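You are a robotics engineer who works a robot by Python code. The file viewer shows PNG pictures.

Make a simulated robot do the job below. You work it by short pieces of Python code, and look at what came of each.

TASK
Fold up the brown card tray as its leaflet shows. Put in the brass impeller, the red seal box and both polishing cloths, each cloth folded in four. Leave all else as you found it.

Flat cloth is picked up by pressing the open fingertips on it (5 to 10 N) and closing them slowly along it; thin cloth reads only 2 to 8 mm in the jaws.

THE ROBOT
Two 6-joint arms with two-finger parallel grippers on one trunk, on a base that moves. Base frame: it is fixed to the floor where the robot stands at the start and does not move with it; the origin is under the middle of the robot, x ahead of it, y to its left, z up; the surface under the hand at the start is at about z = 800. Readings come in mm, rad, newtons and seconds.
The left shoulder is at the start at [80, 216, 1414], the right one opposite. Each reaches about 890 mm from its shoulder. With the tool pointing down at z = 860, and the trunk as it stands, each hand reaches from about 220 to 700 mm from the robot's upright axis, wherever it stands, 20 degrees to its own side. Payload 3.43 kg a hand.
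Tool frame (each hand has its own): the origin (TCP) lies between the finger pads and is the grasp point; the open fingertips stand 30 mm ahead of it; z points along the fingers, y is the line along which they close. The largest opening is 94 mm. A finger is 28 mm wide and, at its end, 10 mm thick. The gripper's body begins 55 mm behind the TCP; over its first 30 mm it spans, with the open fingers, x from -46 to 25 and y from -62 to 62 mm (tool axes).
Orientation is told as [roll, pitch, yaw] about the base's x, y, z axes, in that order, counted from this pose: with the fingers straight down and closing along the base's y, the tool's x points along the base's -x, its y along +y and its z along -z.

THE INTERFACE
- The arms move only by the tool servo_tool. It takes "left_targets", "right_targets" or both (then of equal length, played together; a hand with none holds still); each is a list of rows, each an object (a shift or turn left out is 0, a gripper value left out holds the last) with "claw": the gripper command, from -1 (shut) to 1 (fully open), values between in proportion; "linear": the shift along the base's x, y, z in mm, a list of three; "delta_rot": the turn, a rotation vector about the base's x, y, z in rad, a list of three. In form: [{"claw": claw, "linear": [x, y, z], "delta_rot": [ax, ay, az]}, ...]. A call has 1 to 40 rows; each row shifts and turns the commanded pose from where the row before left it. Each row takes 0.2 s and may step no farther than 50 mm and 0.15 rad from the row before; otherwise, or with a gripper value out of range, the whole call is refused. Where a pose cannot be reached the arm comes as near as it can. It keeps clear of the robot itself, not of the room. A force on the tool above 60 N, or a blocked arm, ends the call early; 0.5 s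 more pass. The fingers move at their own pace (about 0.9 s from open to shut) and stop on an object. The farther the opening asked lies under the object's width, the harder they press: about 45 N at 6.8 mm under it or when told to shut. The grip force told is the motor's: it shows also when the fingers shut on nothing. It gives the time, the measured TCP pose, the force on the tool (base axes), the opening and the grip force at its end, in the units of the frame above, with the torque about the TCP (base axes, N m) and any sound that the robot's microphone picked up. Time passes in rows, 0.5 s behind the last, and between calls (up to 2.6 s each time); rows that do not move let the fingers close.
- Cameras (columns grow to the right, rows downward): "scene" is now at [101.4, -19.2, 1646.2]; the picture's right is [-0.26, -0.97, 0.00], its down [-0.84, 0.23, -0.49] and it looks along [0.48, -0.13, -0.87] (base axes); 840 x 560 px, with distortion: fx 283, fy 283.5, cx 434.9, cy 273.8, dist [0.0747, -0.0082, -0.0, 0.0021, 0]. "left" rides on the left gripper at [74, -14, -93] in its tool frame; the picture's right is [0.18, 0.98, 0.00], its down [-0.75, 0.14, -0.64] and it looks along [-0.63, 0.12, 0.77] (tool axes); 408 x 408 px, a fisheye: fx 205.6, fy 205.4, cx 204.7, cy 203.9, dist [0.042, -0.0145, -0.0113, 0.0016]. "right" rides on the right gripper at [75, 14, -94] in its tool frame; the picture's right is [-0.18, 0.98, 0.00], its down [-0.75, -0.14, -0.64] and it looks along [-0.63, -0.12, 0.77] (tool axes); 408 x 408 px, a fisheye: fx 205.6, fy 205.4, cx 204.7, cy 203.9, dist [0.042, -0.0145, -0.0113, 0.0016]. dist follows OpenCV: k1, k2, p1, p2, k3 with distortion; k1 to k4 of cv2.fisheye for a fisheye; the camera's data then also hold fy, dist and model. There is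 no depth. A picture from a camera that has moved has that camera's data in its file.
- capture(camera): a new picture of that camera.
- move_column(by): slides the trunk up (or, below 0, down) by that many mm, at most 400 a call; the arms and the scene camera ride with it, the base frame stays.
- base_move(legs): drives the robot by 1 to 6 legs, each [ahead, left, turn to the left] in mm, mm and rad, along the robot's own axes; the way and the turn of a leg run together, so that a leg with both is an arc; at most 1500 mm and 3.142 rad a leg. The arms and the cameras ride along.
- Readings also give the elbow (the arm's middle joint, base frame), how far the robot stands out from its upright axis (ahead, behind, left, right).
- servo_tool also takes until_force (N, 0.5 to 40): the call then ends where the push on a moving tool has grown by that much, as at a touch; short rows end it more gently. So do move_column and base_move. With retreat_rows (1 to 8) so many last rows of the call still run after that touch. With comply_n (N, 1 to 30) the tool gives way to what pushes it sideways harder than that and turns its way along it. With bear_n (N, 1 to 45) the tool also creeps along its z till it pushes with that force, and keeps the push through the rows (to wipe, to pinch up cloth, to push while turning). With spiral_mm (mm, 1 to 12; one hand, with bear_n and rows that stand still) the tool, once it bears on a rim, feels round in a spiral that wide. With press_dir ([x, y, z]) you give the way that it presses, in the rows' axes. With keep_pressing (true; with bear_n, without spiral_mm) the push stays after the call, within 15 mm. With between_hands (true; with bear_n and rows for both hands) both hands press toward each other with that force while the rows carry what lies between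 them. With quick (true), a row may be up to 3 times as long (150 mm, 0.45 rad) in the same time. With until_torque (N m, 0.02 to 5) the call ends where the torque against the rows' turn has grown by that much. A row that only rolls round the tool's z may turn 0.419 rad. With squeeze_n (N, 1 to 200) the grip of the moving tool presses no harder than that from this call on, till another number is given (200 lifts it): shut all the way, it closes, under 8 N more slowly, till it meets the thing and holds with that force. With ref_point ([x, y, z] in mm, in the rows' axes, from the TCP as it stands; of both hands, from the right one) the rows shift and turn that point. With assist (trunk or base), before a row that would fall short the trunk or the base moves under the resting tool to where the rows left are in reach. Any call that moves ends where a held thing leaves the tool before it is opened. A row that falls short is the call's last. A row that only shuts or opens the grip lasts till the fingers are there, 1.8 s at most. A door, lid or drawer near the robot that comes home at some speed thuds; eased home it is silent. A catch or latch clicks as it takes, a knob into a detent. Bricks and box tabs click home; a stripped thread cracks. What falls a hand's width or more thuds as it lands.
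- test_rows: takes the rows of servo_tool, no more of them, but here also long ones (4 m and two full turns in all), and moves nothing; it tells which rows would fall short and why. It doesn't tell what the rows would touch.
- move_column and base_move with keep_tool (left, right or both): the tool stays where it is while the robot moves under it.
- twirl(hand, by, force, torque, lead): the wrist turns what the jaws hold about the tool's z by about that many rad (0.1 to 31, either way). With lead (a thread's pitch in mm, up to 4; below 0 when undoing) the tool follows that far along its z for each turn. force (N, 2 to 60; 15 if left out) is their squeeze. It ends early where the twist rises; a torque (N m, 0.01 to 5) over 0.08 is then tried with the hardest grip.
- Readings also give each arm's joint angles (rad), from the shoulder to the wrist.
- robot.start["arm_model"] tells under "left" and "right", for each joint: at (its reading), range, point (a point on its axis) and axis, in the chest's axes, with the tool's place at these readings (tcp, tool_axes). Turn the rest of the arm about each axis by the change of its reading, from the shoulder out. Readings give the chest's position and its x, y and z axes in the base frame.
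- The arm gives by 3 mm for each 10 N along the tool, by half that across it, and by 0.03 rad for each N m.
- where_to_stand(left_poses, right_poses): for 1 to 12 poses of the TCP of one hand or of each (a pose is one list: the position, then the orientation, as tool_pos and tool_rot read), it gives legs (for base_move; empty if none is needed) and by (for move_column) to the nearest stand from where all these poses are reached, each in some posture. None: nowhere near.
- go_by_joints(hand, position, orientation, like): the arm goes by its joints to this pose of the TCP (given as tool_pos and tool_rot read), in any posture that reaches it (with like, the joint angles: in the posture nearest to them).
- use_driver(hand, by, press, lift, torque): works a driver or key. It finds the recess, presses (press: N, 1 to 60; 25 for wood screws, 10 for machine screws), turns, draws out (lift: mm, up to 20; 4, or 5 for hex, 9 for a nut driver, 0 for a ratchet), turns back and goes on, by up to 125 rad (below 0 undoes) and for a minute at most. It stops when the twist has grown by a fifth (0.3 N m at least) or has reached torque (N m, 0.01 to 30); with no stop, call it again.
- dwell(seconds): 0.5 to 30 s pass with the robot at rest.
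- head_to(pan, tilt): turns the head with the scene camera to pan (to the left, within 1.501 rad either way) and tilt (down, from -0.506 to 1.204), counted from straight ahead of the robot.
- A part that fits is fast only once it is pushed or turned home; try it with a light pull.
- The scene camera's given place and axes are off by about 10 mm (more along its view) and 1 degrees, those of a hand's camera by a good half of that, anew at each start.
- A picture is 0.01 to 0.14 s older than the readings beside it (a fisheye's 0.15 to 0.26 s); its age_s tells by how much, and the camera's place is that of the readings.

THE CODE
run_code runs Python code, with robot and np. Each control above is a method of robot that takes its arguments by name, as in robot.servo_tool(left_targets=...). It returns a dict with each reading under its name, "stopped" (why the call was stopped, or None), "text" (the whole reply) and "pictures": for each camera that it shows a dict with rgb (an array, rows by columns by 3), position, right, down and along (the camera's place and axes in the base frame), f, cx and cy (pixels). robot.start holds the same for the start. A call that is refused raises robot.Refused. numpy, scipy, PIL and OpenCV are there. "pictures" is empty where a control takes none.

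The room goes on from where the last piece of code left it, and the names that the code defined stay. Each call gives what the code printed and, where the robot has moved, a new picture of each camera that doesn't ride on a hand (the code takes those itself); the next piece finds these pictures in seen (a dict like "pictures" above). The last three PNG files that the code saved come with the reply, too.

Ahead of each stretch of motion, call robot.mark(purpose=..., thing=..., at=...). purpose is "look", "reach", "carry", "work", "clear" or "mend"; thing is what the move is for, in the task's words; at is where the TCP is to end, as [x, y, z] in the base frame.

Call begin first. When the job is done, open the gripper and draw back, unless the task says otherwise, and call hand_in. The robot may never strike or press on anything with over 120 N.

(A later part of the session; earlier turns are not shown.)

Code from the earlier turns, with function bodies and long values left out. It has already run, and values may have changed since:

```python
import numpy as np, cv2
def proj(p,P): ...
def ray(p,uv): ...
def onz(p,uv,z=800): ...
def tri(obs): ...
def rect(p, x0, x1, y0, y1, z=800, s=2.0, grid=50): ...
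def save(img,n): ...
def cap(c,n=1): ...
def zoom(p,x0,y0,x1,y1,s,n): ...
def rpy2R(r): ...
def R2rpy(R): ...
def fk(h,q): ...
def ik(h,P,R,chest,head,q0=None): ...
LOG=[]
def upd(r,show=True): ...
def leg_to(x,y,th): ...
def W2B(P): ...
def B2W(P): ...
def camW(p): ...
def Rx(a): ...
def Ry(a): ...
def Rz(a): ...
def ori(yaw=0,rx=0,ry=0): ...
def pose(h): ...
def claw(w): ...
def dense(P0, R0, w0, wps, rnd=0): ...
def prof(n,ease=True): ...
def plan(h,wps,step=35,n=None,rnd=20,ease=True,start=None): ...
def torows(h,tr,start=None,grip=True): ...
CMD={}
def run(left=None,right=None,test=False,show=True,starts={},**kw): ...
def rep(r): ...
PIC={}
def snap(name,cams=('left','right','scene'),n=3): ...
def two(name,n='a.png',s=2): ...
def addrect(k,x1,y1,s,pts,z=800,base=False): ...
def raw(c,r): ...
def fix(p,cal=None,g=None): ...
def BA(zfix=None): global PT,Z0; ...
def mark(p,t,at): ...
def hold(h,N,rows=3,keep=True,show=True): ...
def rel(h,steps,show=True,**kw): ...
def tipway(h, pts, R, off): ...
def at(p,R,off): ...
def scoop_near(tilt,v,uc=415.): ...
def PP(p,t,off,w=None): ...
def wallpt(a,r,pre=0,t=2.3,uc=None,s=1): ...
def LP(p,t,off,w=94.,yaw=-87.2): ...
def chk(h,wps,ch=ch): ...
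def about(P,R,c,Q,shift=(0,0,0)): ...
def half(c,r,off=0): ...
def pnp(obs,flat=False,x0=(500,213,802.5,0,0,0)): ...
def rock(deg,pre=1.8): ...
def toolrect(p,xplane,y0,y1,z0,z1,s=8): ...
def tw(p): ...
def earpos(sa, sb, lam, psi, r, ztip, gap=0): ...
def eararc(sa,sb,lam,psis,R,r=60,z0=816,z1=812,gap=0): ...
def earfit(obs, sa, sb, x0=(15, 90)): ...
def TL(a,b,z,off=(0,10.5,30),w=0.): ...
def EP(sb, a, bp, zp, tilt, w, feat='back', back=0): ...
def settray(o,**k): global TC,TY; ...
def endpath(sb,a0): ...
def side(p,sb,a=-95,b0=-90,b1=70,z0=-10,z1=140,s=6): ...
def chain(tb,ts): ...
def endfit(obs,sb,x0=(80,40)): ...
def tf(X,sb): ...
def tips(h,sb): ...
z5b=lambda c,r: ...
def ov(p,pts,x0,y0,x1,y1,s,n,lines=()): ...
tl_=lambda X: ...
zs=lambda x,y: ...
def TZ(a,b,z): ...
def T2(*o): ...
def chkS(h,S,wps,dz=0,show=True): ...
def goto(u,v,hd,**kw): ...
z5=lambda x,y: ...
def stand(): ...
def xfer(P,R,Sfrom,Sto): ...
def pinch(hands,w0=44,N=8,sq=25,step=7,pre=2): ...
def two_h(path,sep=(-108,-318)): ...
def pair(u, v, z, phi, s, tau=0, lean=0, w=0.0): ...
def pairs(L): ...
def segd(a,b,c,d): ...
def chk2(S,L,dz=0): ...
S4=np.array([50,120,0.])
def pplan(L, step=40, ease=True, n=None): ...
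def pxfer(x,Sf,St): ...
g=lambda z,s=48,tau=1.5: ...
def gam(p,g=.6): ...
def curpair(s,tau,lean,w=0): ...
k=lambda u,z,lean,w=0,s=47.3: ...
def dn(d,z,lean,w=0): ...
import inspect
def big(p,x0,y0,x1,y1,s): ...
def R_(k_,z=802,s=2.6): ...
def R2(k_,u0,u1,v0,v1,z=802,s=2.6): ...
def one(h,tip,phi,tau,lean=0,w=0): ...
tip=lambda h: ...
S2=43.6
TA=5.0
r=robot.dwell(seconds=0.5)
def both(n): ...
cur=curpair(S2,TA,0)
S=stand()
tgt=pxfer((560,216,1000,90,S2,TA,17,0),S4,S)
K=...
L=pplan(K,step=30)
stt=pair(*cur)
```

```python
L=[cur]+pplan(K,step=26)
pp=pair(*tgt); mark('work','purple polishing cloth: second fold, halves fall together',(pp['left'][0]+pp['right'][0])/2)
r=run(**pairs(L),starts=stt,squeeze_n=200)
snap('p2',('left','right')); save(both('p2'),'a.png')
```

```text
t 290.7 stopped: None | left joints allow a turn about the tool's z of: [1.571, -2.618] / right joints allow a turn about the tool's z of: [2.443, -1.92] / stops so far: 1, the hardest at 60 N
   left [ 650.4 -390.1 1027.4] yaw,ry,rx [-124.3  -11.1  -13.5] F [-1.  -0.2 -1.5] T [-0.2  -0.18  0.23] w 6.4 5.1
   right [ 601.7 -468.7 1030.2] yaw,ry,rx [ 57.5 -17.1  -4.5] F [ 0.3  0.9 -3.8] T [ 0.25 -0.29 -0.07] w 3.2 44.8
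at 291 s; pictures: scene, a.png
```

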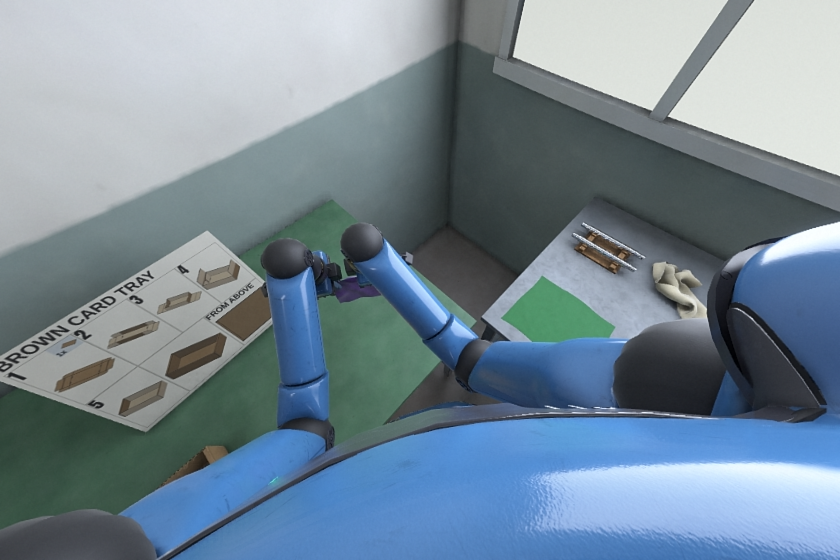

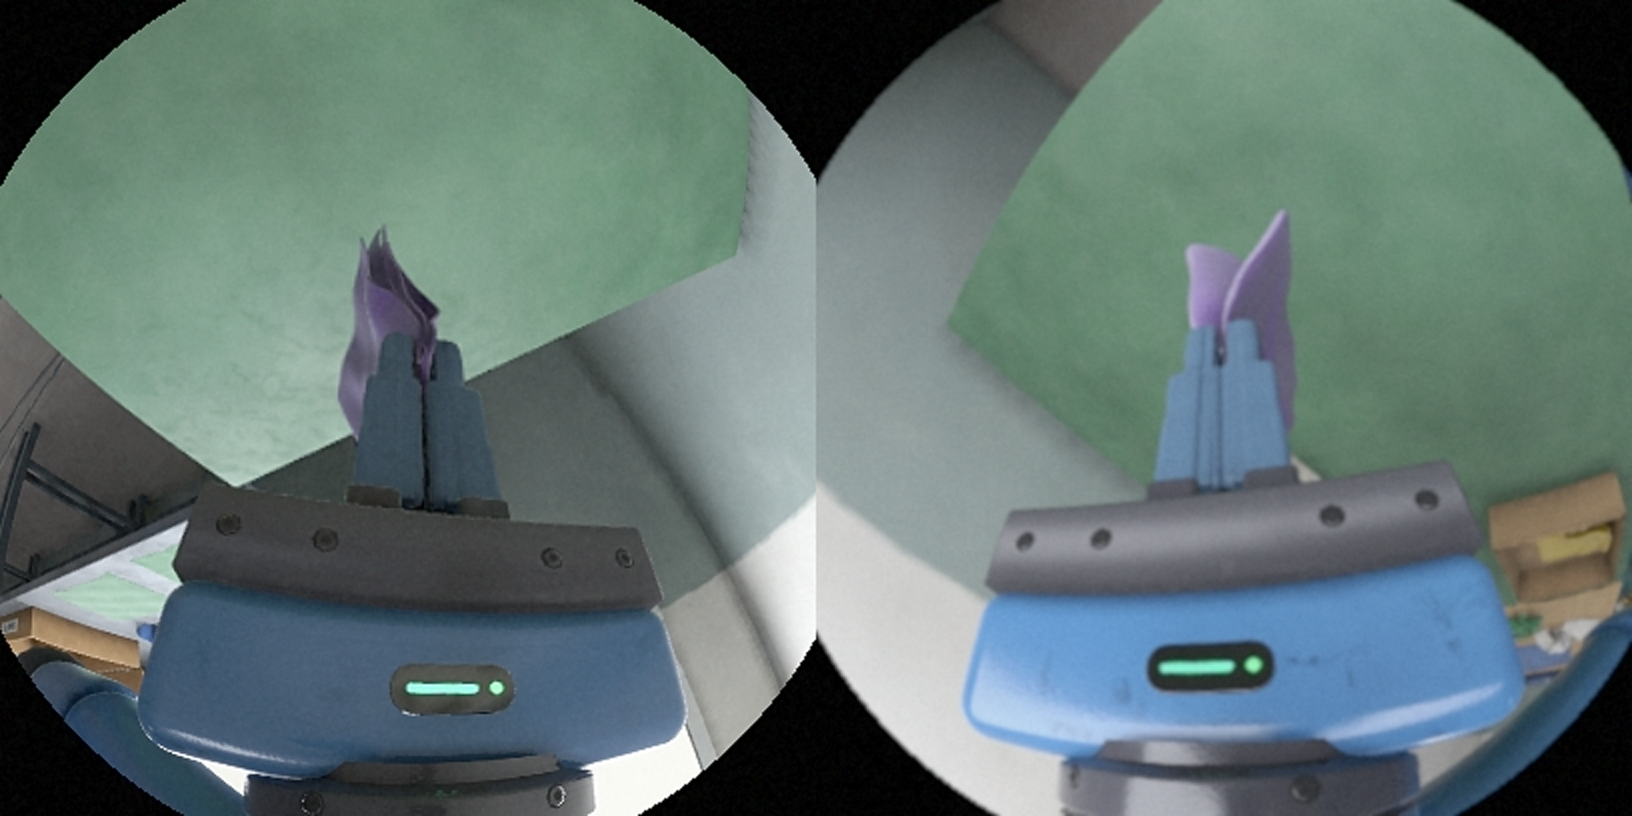

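```python
mark('carry','purple polishing cloth',[551,216,1029])
r=goto(*S4)
snap('p3'); save(both('p3'),'a.png')
cur=curpair(S2,TA,17)
```

```text
leg [-197.23  333.47    0.55]
t 294.7 stopped: None | stops so far: 1, the hardest at 60 N
   left [ 551.1  254.5 1027.4] yaw,ry,rx [-92.1 -16.5  -5.6] F [-1.3  0.4  0.7] T [ 0.02 -0.24  0.15] w 6.4 5.4
   right [ 551.   162.1 1030.2] yaw,ry,rx [ 90.8 -16.8   5.4] F [ 0.4  1.  -4.1] T [ 0.32 -0.06 -0.23] w 3.2 44.9
now [ 53.3 115.1   0. ] 0.3
tips [ 559.6  208.3 1000.2] s 43.4 dz -2.8
at 295 s; pictures: scene, a.png
```

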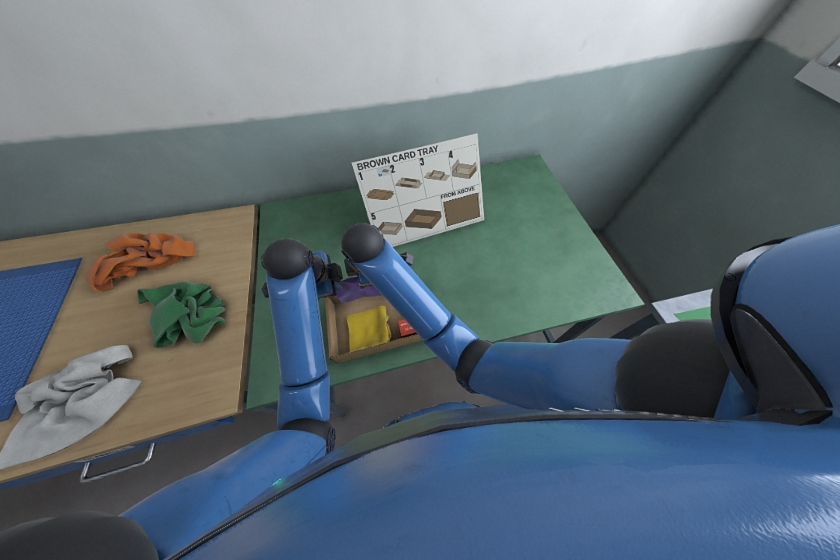

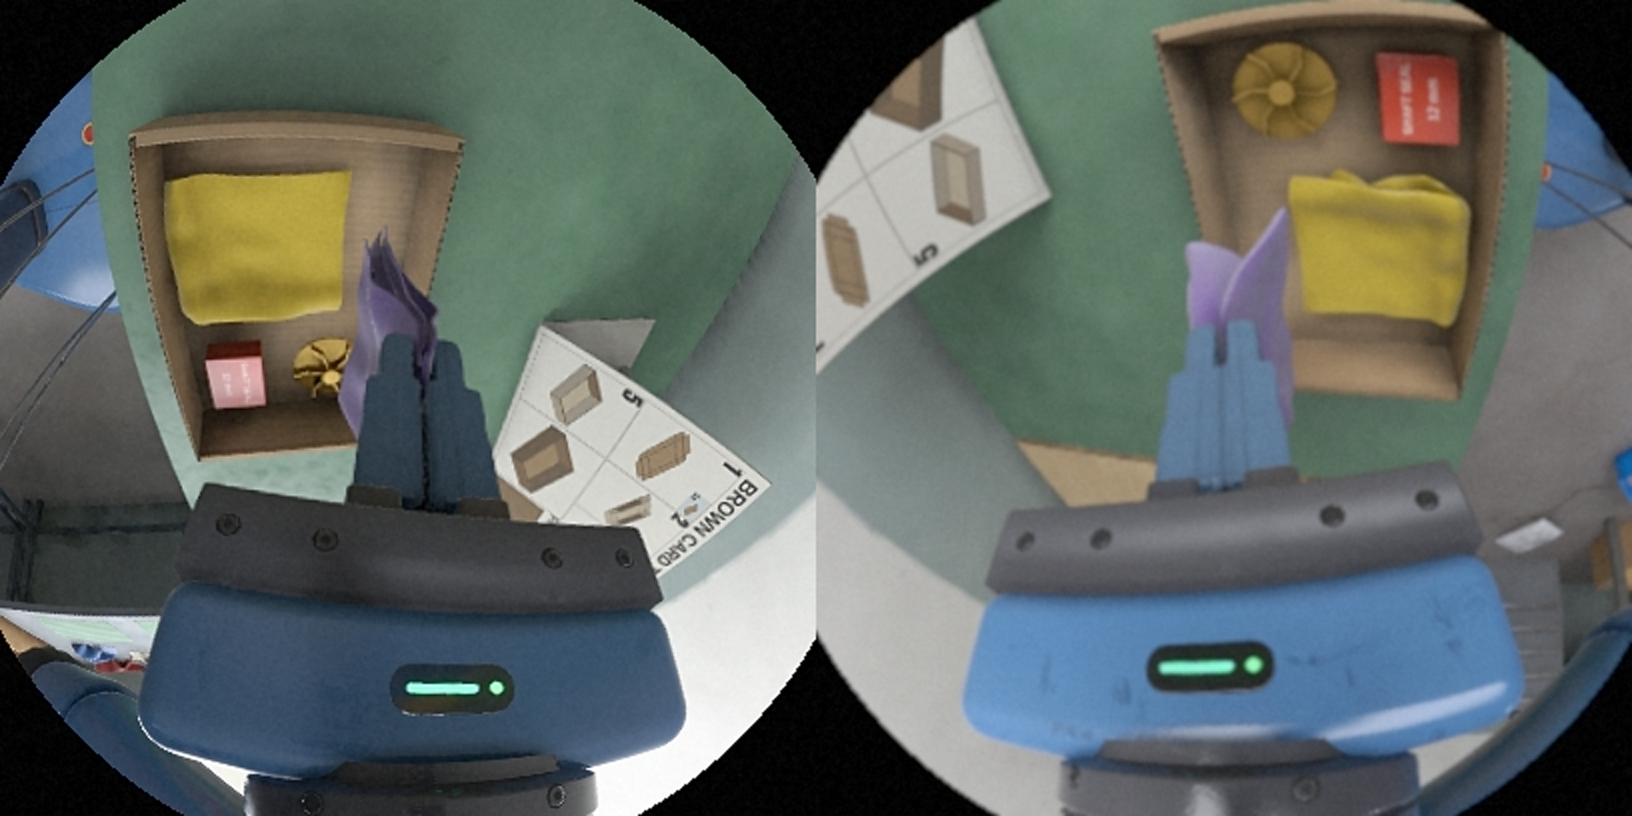

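```python
ims=[R2(k_,390,650,10,350,z,2.3) for z in (866,806) for k_ in ('p3l','p3r')]
save(np.vstack([np.hstack(ims[0:2]),np.hstack(ims[2:4])]),'a.png')
def rayat(k_,c,r,dist=None):
    p=fix(PIC[k_]); d=ray(p,c,r); return p['position'],d
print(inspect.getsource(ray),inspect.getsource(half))
save(np.hstack([big(PIC['p3l'],150,95,250,225,7),big(PIC['p3r'],160,95,260,225,7)]),'b.png')
zoom(PIC['p3s'],300,240,450,380,7,'c.png')
```

```text
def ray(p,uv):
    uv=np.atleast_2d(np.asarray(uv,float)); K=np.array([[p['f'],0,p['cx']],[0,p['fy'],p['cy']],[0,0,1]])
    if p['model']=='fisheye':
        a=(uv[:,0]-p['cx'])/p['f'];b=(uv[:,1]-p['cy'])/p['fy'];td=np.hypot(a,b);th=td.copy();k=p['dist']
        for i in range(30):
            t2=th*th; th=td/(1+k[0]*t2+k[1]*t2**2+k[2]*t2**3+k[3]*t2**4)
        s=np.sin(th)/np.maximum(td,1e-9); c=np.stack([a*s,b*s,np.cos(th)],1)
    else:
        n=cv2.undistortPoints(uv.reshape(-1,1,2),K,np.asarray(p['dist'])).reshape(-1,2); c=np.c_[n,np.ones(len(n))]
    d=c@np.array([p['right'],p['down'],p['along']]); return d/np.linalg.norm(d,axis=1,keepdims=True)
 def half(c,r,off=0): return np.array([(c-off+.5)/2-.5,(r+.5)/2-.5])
at 295 s; pictures: a.png, b.png, c.png
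```

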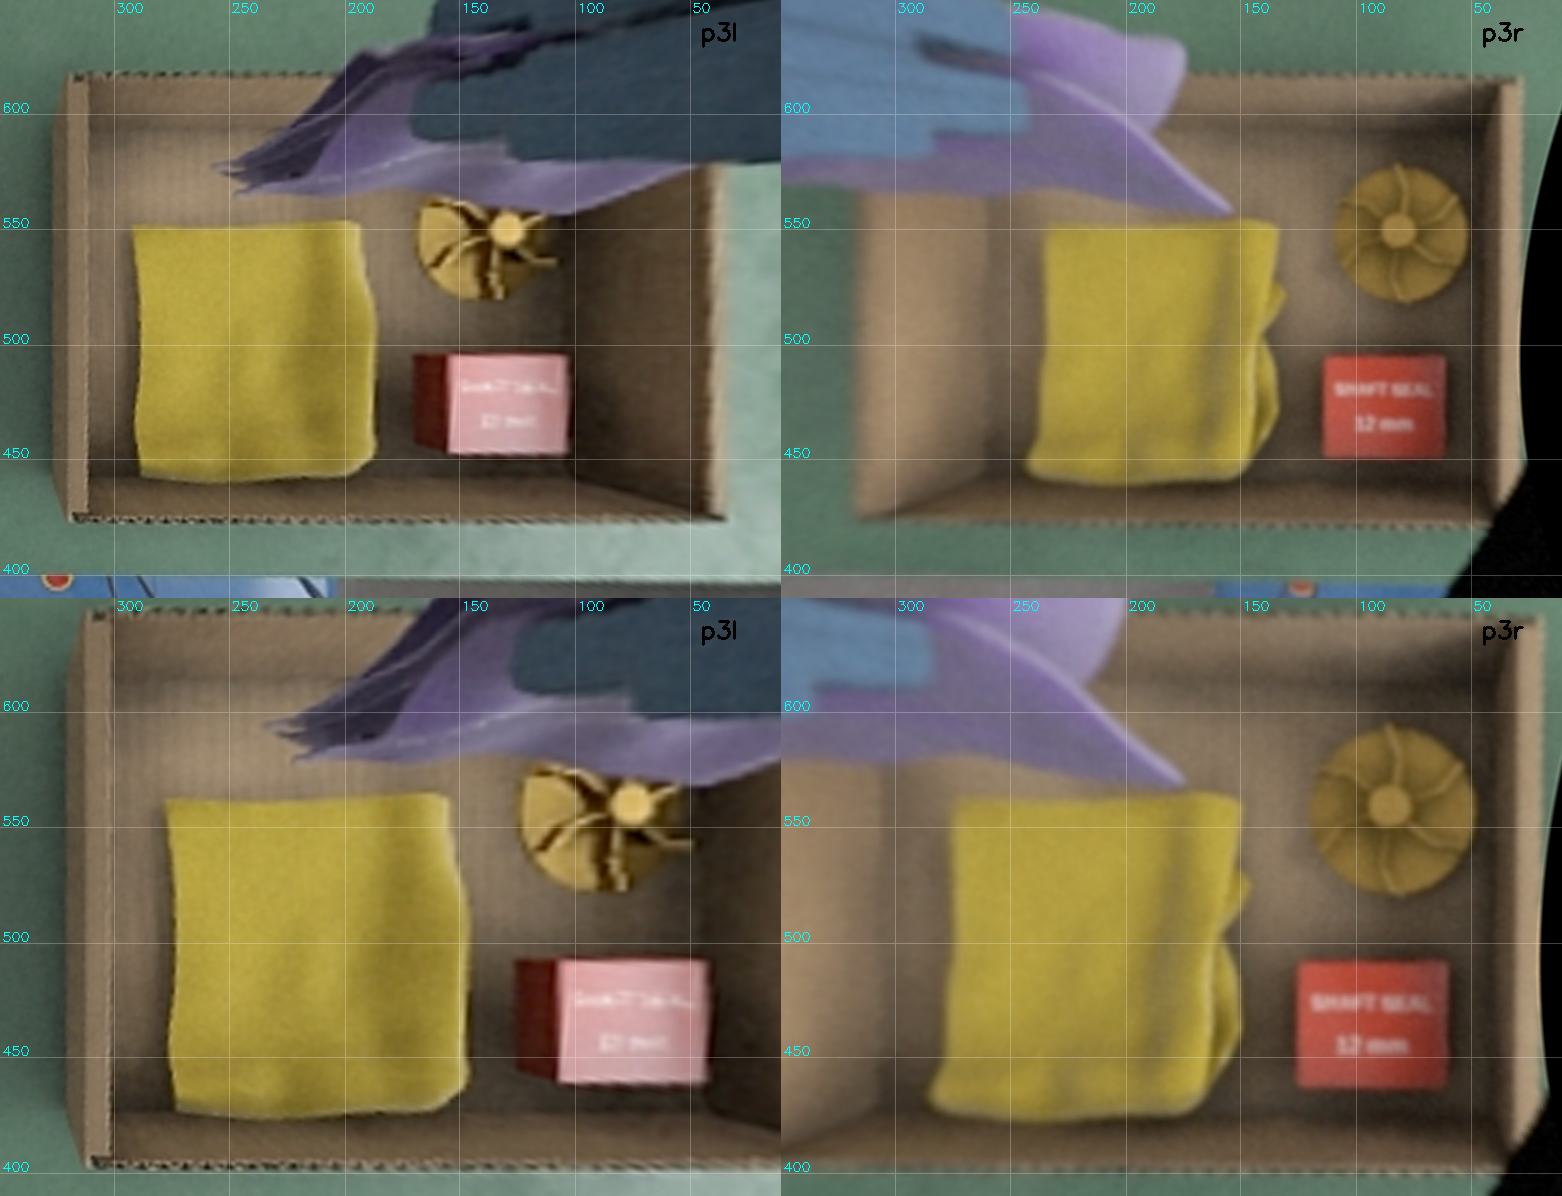

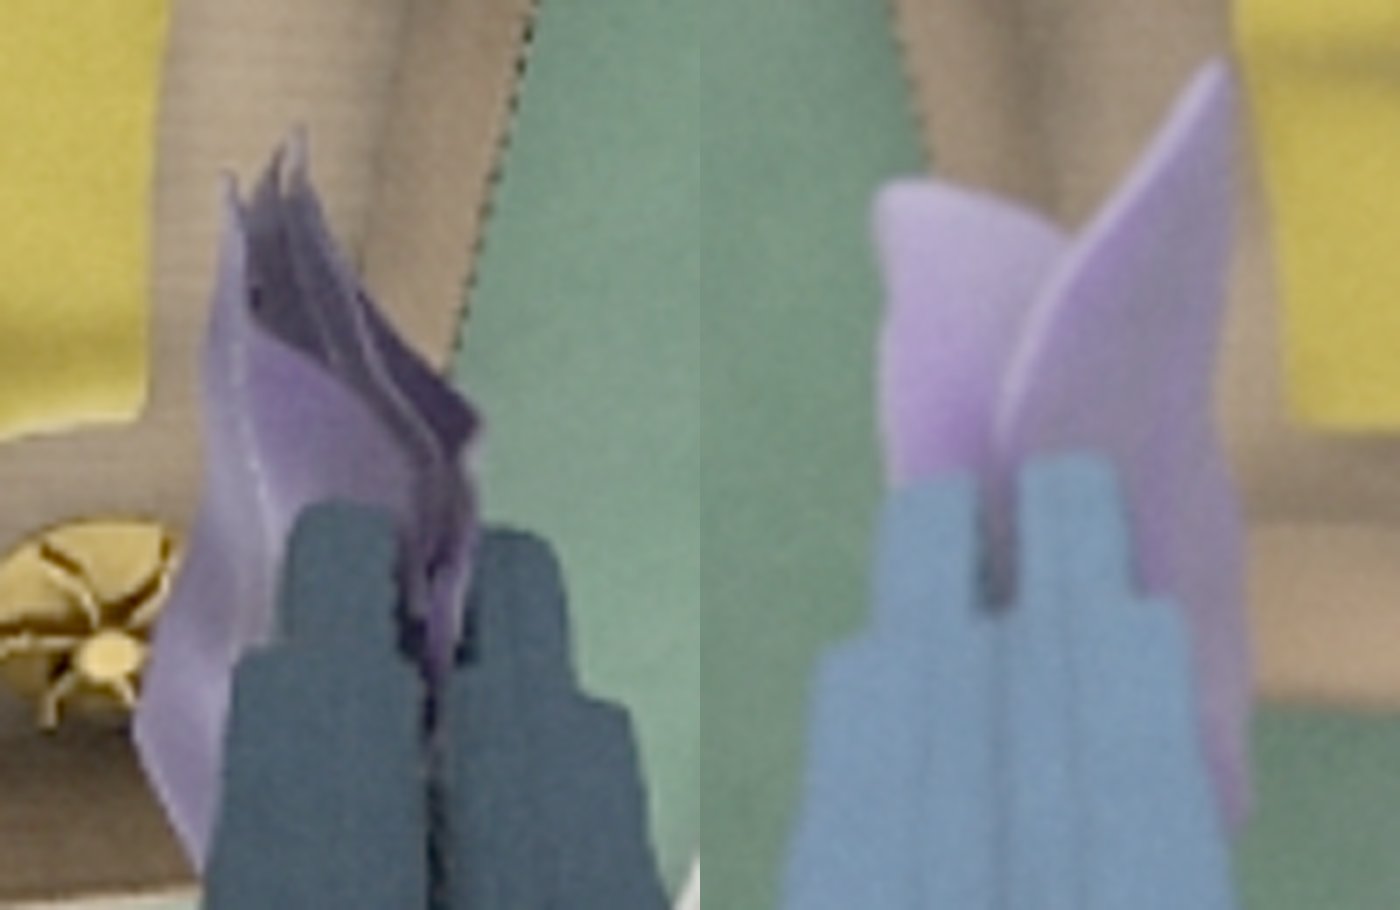

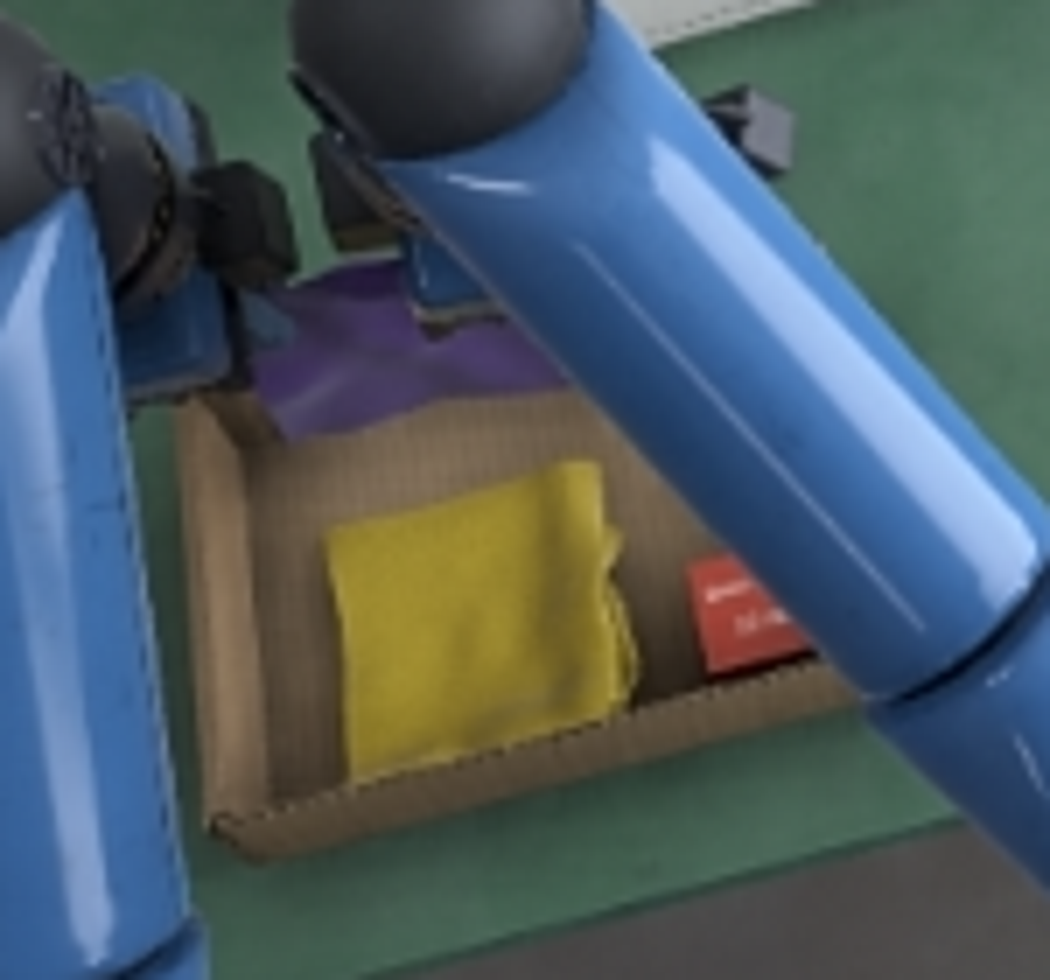

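```python
def corner(k_,uv,anchor,Ls):
    p=fix(PIC[k_]); d=ray(p,uv)[0]; o=p['position']
    for Lc in Ls:
        b=d@(o-anchor); cc=(o-anchor)@(o-anchor)-Lc**2; t=-b+np.sqrt(b*b-cc); print(k_,uv,Lc,(o+t*d).round(0))
tl,tr_=tip('left'),tip('right'); print(tl,tr_)
corner('p3r',(186.4,122.9),tr_+[0,-8,0],(95,108)); corner('p3r',(234.3,103.9),tr_+[0,-12,0],(88,98))
corner('p3l',(192.9,113.3),tl+[0,18,0],(100,107)); corner('p3l',(182.6,119.6),tl+[0,18,0],(85,92))
```

```text
[559.64 251.7  998.77] [ 559.66  164.85 1001.61]
p3r (186.4, 122.9) 95 [604. 155. 918.]
p3r (186.4, 122.9) 108 [610. 160. 906.]
p3r (234.3, 103.9) 88 [548. 137. 916.]
p3r (234.3, 103.9) 98 [550. 141. 905.]
p3l (192.9, 113.3) 100 [569. 270. 899.]
p3l (192.9, 113.3) 107 [571. 267. 892.]
p3l (182.6, 119.6) 85 [555. 268. 914.]
p3l (182.6, 119.6) 92 [557. 265. 907.]
at 295 s; pictures: none, as the robot has not moved
```

```python
vc=230
kk=lambda u,z,lean,w=0,s=S2,v=None:(u,vc if v is None else v,z,90,s,TA,lean,w)
K=[cur,kk(550,978,16,v=219),kk(547,956,16,v=227),kk(556,938,18),kk(578,924,21),kk(594,913,23)]
L=pplan(K,step=16); print(len(L)); stt=pair(*cur)
chk2(stand(),[tuple(float(y) for y in np.round(x,1)) for x in [L[3],L[-1],kk(530,858,20),kk(487,823,18)]])
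print(run(**pairs(L),starts=stt,test=True))
mark('carry','purple polishing cloth: lay it in the tray',[478,230,851])
r=run(**pairs(L),starts=stt)
snap('p4',('left','right')); save(both('p4'),'a.png')
save(np.hstack([R2(k_,440,650,100,350,806,3) for k_ in ('p4l','p4r')]),'b.png')
```

```text
9
(547.0, 226.9, 956.3, 90.0, 43.6, 5.0, 16.0, 0.0) clear 108 l e0 q[-0.13  0.07  2.03  0.05 -1.81 -1.44] r e0 q[-0.63  0.27  1.75 -0.09 -1.75 -0.97]
(594.0, 230.0, 913.0, 90.0, 43.6, 5.0, 23.0, 0.0) clear 108 l e0 q[-0.12  0.07  1.85  0.04 -1.51 -1.47] r e0 q[-0.61  0.28  1.56 -0.16 -1.47 -0.99]
(530.0, 230.0, 858.0, 90.0, 43.6, 5.0, 20.0, 0.0) clear 108 l e0 q[-0.13 -0.09  1.87  0.04 -1.42 -1.46] r e0 q[-0.69  0.15  1.58 -0.15 -1.41 -0.9 ]
(487.0, 230.0, 823.0, 90.0, 43.6, 5.0, 18.0, 0.0) clear 108 l e0 q[-0.15 -0.19  1.86  0.04 -1.35 -1.44] r e0 q[-0.74  0.08  1.58 -0.15 -1.37 -0.83]
every row is in reach
t 297.8 stopped: None | left joints allow a turn about the tool's z of: [1.396, -2.618] / right joints allow a turn about the tool's z of: [2.443, -1.92] / stops so far: 1, the hardest at 60 N
   left [582.4 275.6 939.9] yaw,ry,rx [-92.9 -22.3  -5.8] F [-1.6  0.8  0.2] T [-0.   -0.27  0.  ] w 6.4 5.2
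   right [582.4 182.9 941.6] yaw,ry,rx [ 91.2 -22.8   5.7] F [ 1.9  1.6 -1.8] T [ 0.11  0.34 -0.07] w 3.2 45.3
at 298 s; pictures: scene, a.png, b.png
```

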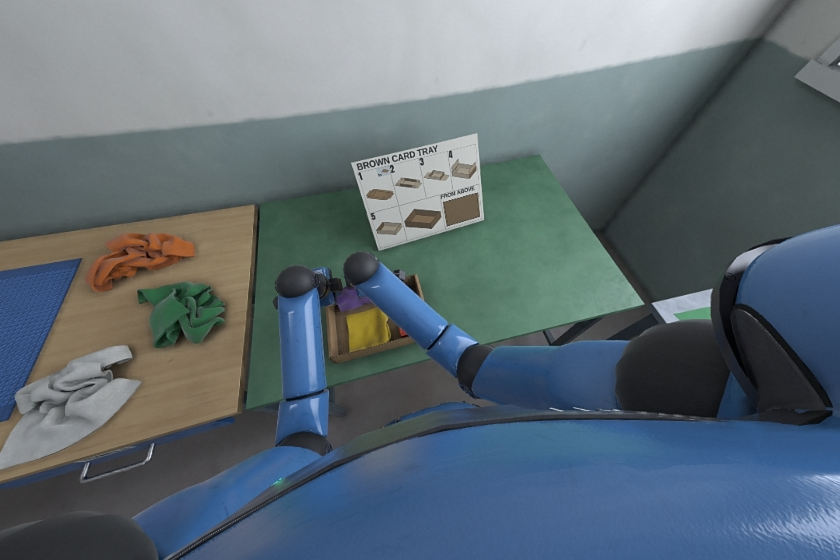

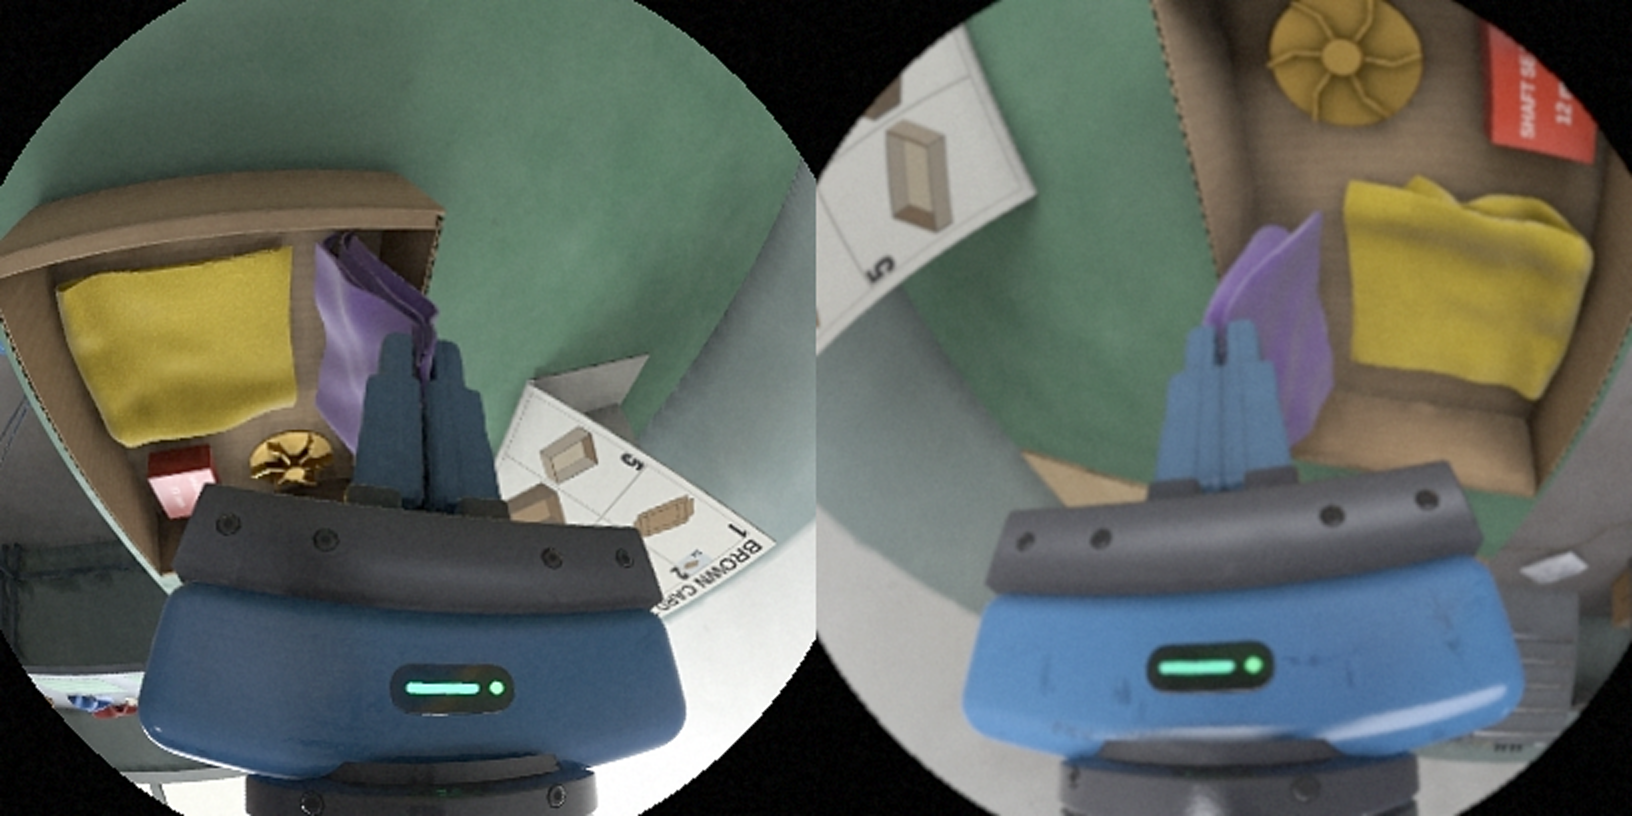

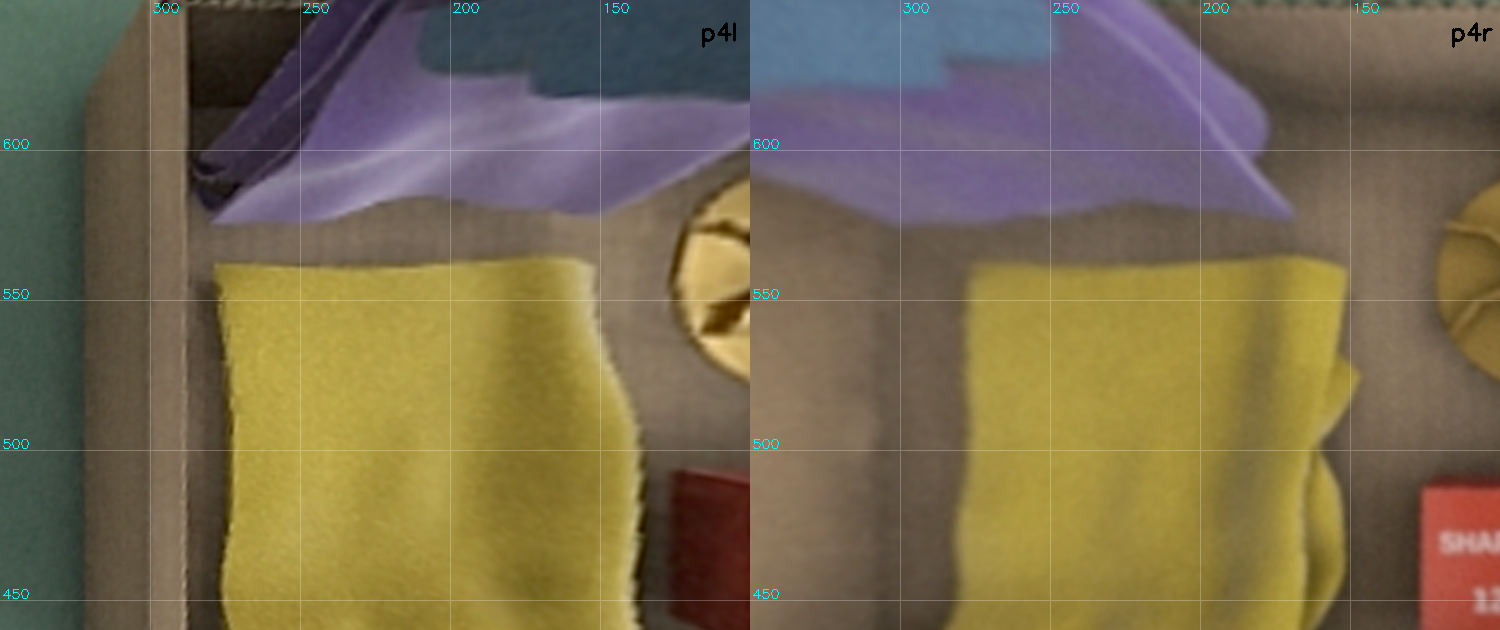

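```python
c0=kk(594,913,23)
K=[c0,kk(582,910.5,23),kk(567,905.5,22),kk(551,896,21),kk(532,880,19),kk(512,859,17),kk(494,839,15),kk(481,827,13),kk(475,823,12)]
L=pplan(K,step=15); print(len(L)); stt={'left':CMD['left'],'right':CMD['right']}
print(run(**pairs(L),starts=stt,test=True))
mark('carry','purple polishing cloth: lay it in the tray',[469,230,852])
r=run(**pairs(L),starts=stt)
snap('p5',('left','right')); save(both('p5'),'a.png')
save(np.hstack([R2(k_,410,630,100,350,814,3) for k_ in ('p5l','p5r')]),'b.png')
```

```text
12
every row is in reach
t 300.8 stopped: None | left joints allow a turn about the tool's z of: [1.396, -2.618] / right joints allow a turn about the tool's z of: [2.443, -2.094] / stops so far: 1, the hardest at 60 N
   left [468.3 275.2 851.1] yaw,ry,rx [-91.8 -11.6  -5.3] F [ 0.6  0.4 -0.3] T [-0.04 -0.01  0.08] w 6.4 5.2
   right [468.7 182.6 853.7] yaw,ry,rx [ 90.1 -12.2   5.4] F [2.3 0.1 1. ] T [0.4  0.39 0.15] w 3.2 44.9
at 301 s; pictures: scene, a.png, b.png
```

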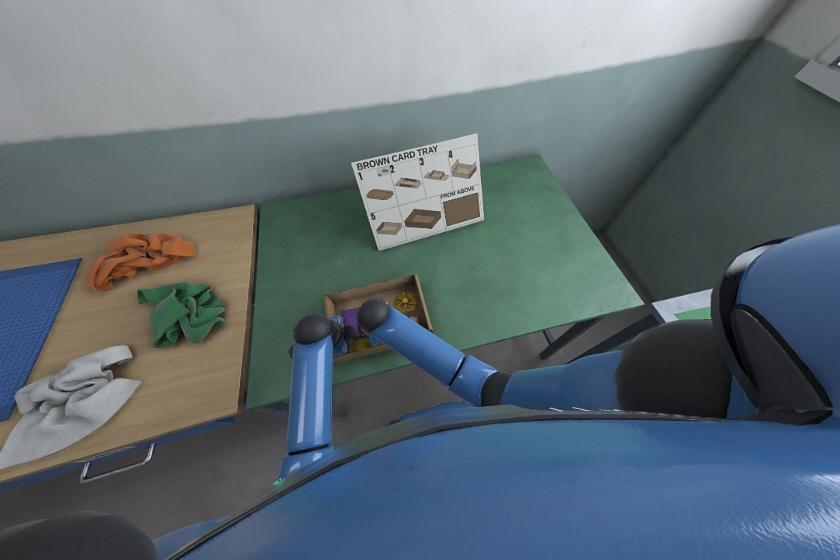

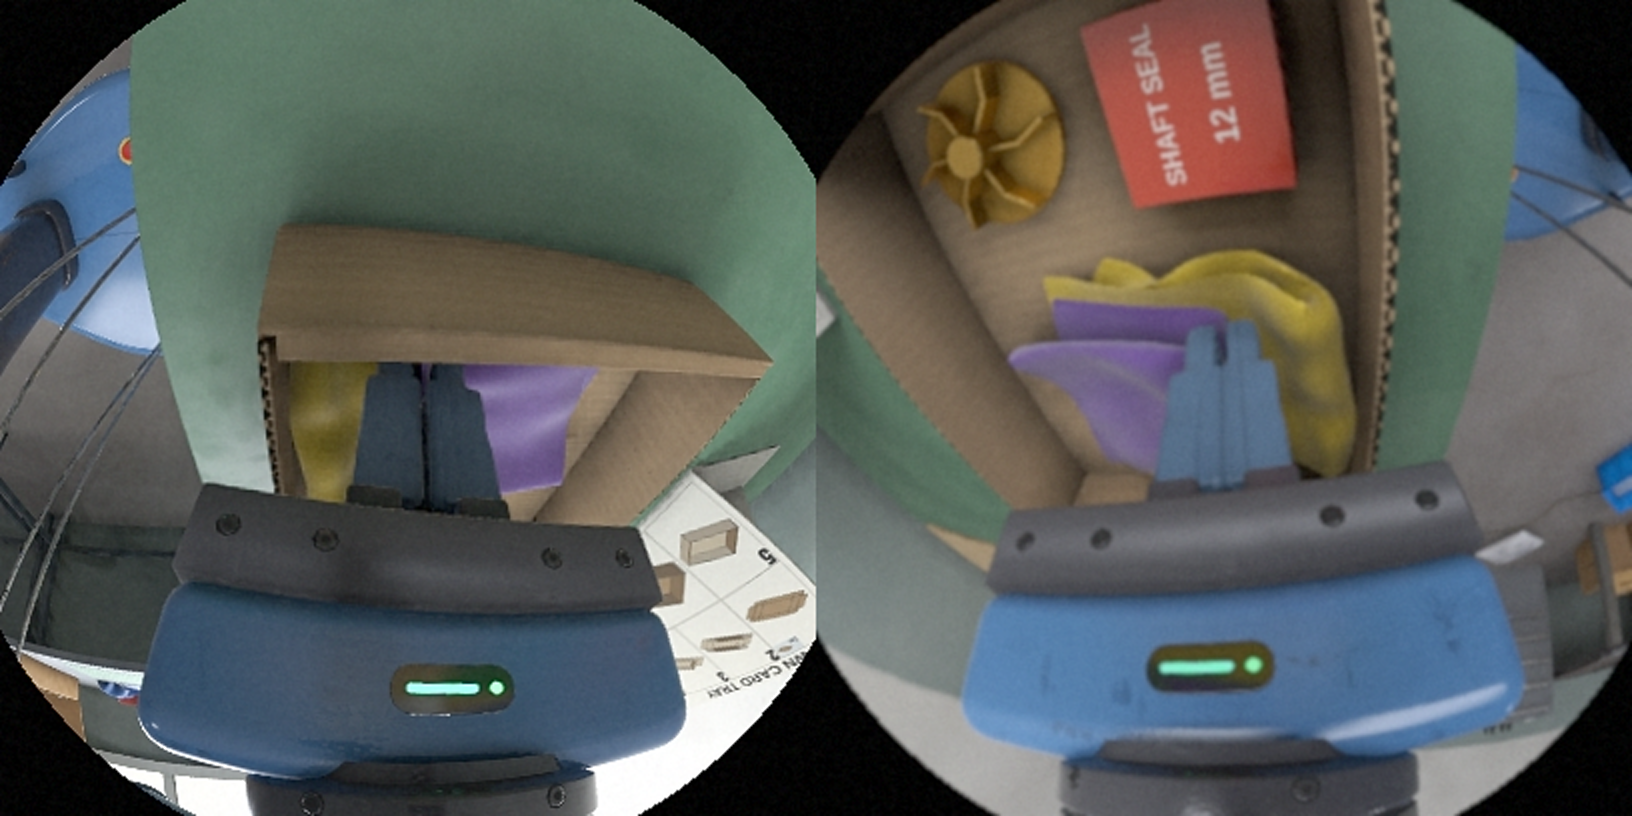

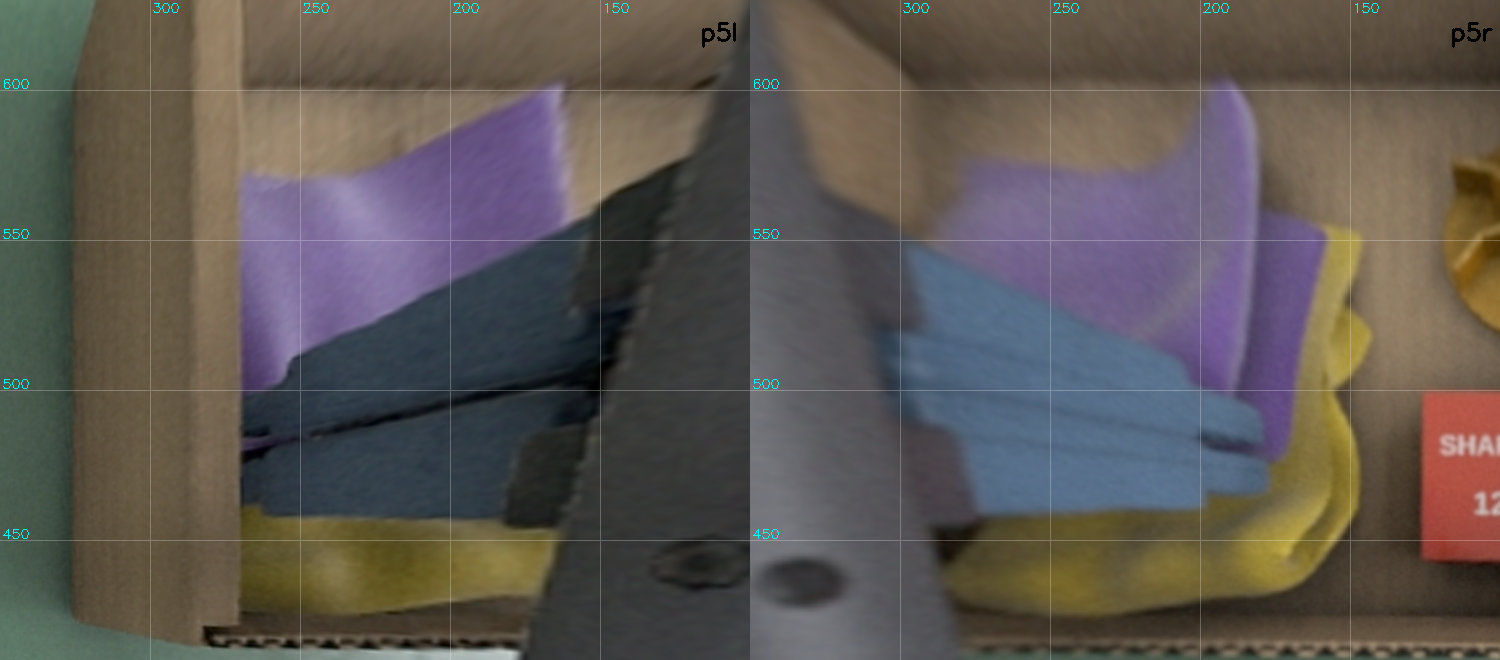

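```python
L=[kk(473,824,11.5,12),kk(469,825.5,10,20),kk(467,828,9,21),kk(466,836,9,21),kk(465,850,9,21),kk(465,868,8,22,S2+1),kk(467,888,7,30,S2+5),kk(470,906,6,44,S2+11),kk(472,918,5,52,S2+15),kk(473,922,5,52,S2+16)]
stt={'left':CMD['left'],'right':CMD['right']}
print(run(**pairs(L),starts=stt,test=True))
mark('clear','purple polishing cloth',[470,230,952])
r=run(**pairs(L),starts=stt)
snap('p6'); save(both('p6'),'a.png')
save(np.hstack([R2(k_,410,630,100,350,818,3) for k_ in ('p6l','p6r')]),'b.png')
zoom(PIC['p6s'],300,240,450,380,7,'c.png')
```

```text
every row is in reach
t 303.2 stopped: None | left joints allow a turn about the tool's z of: [1.396, -4.363] / right joints allow a turn about the tool's z of: [3.84, -2.094] / stops so far: 1, the hardest at 60 N
   left [469.8 291.2 951.4] yaw,ry,rx [-91.1  -4.8  -5.1] F [-1.2 -0.9 -1.9] T [-0.04 -0.25  0.4 ] w 52.1 0.0
   right [470.5 166.6 953.4] yaw,ry,rx [89.7 -5.1  5.2] F [ 1.1  0.2 -2.5] T [ 0.2   0.39 -0.02] w 51.8 0.1
at 303 s; pictures: scene, a.png, b.png, c.png
```

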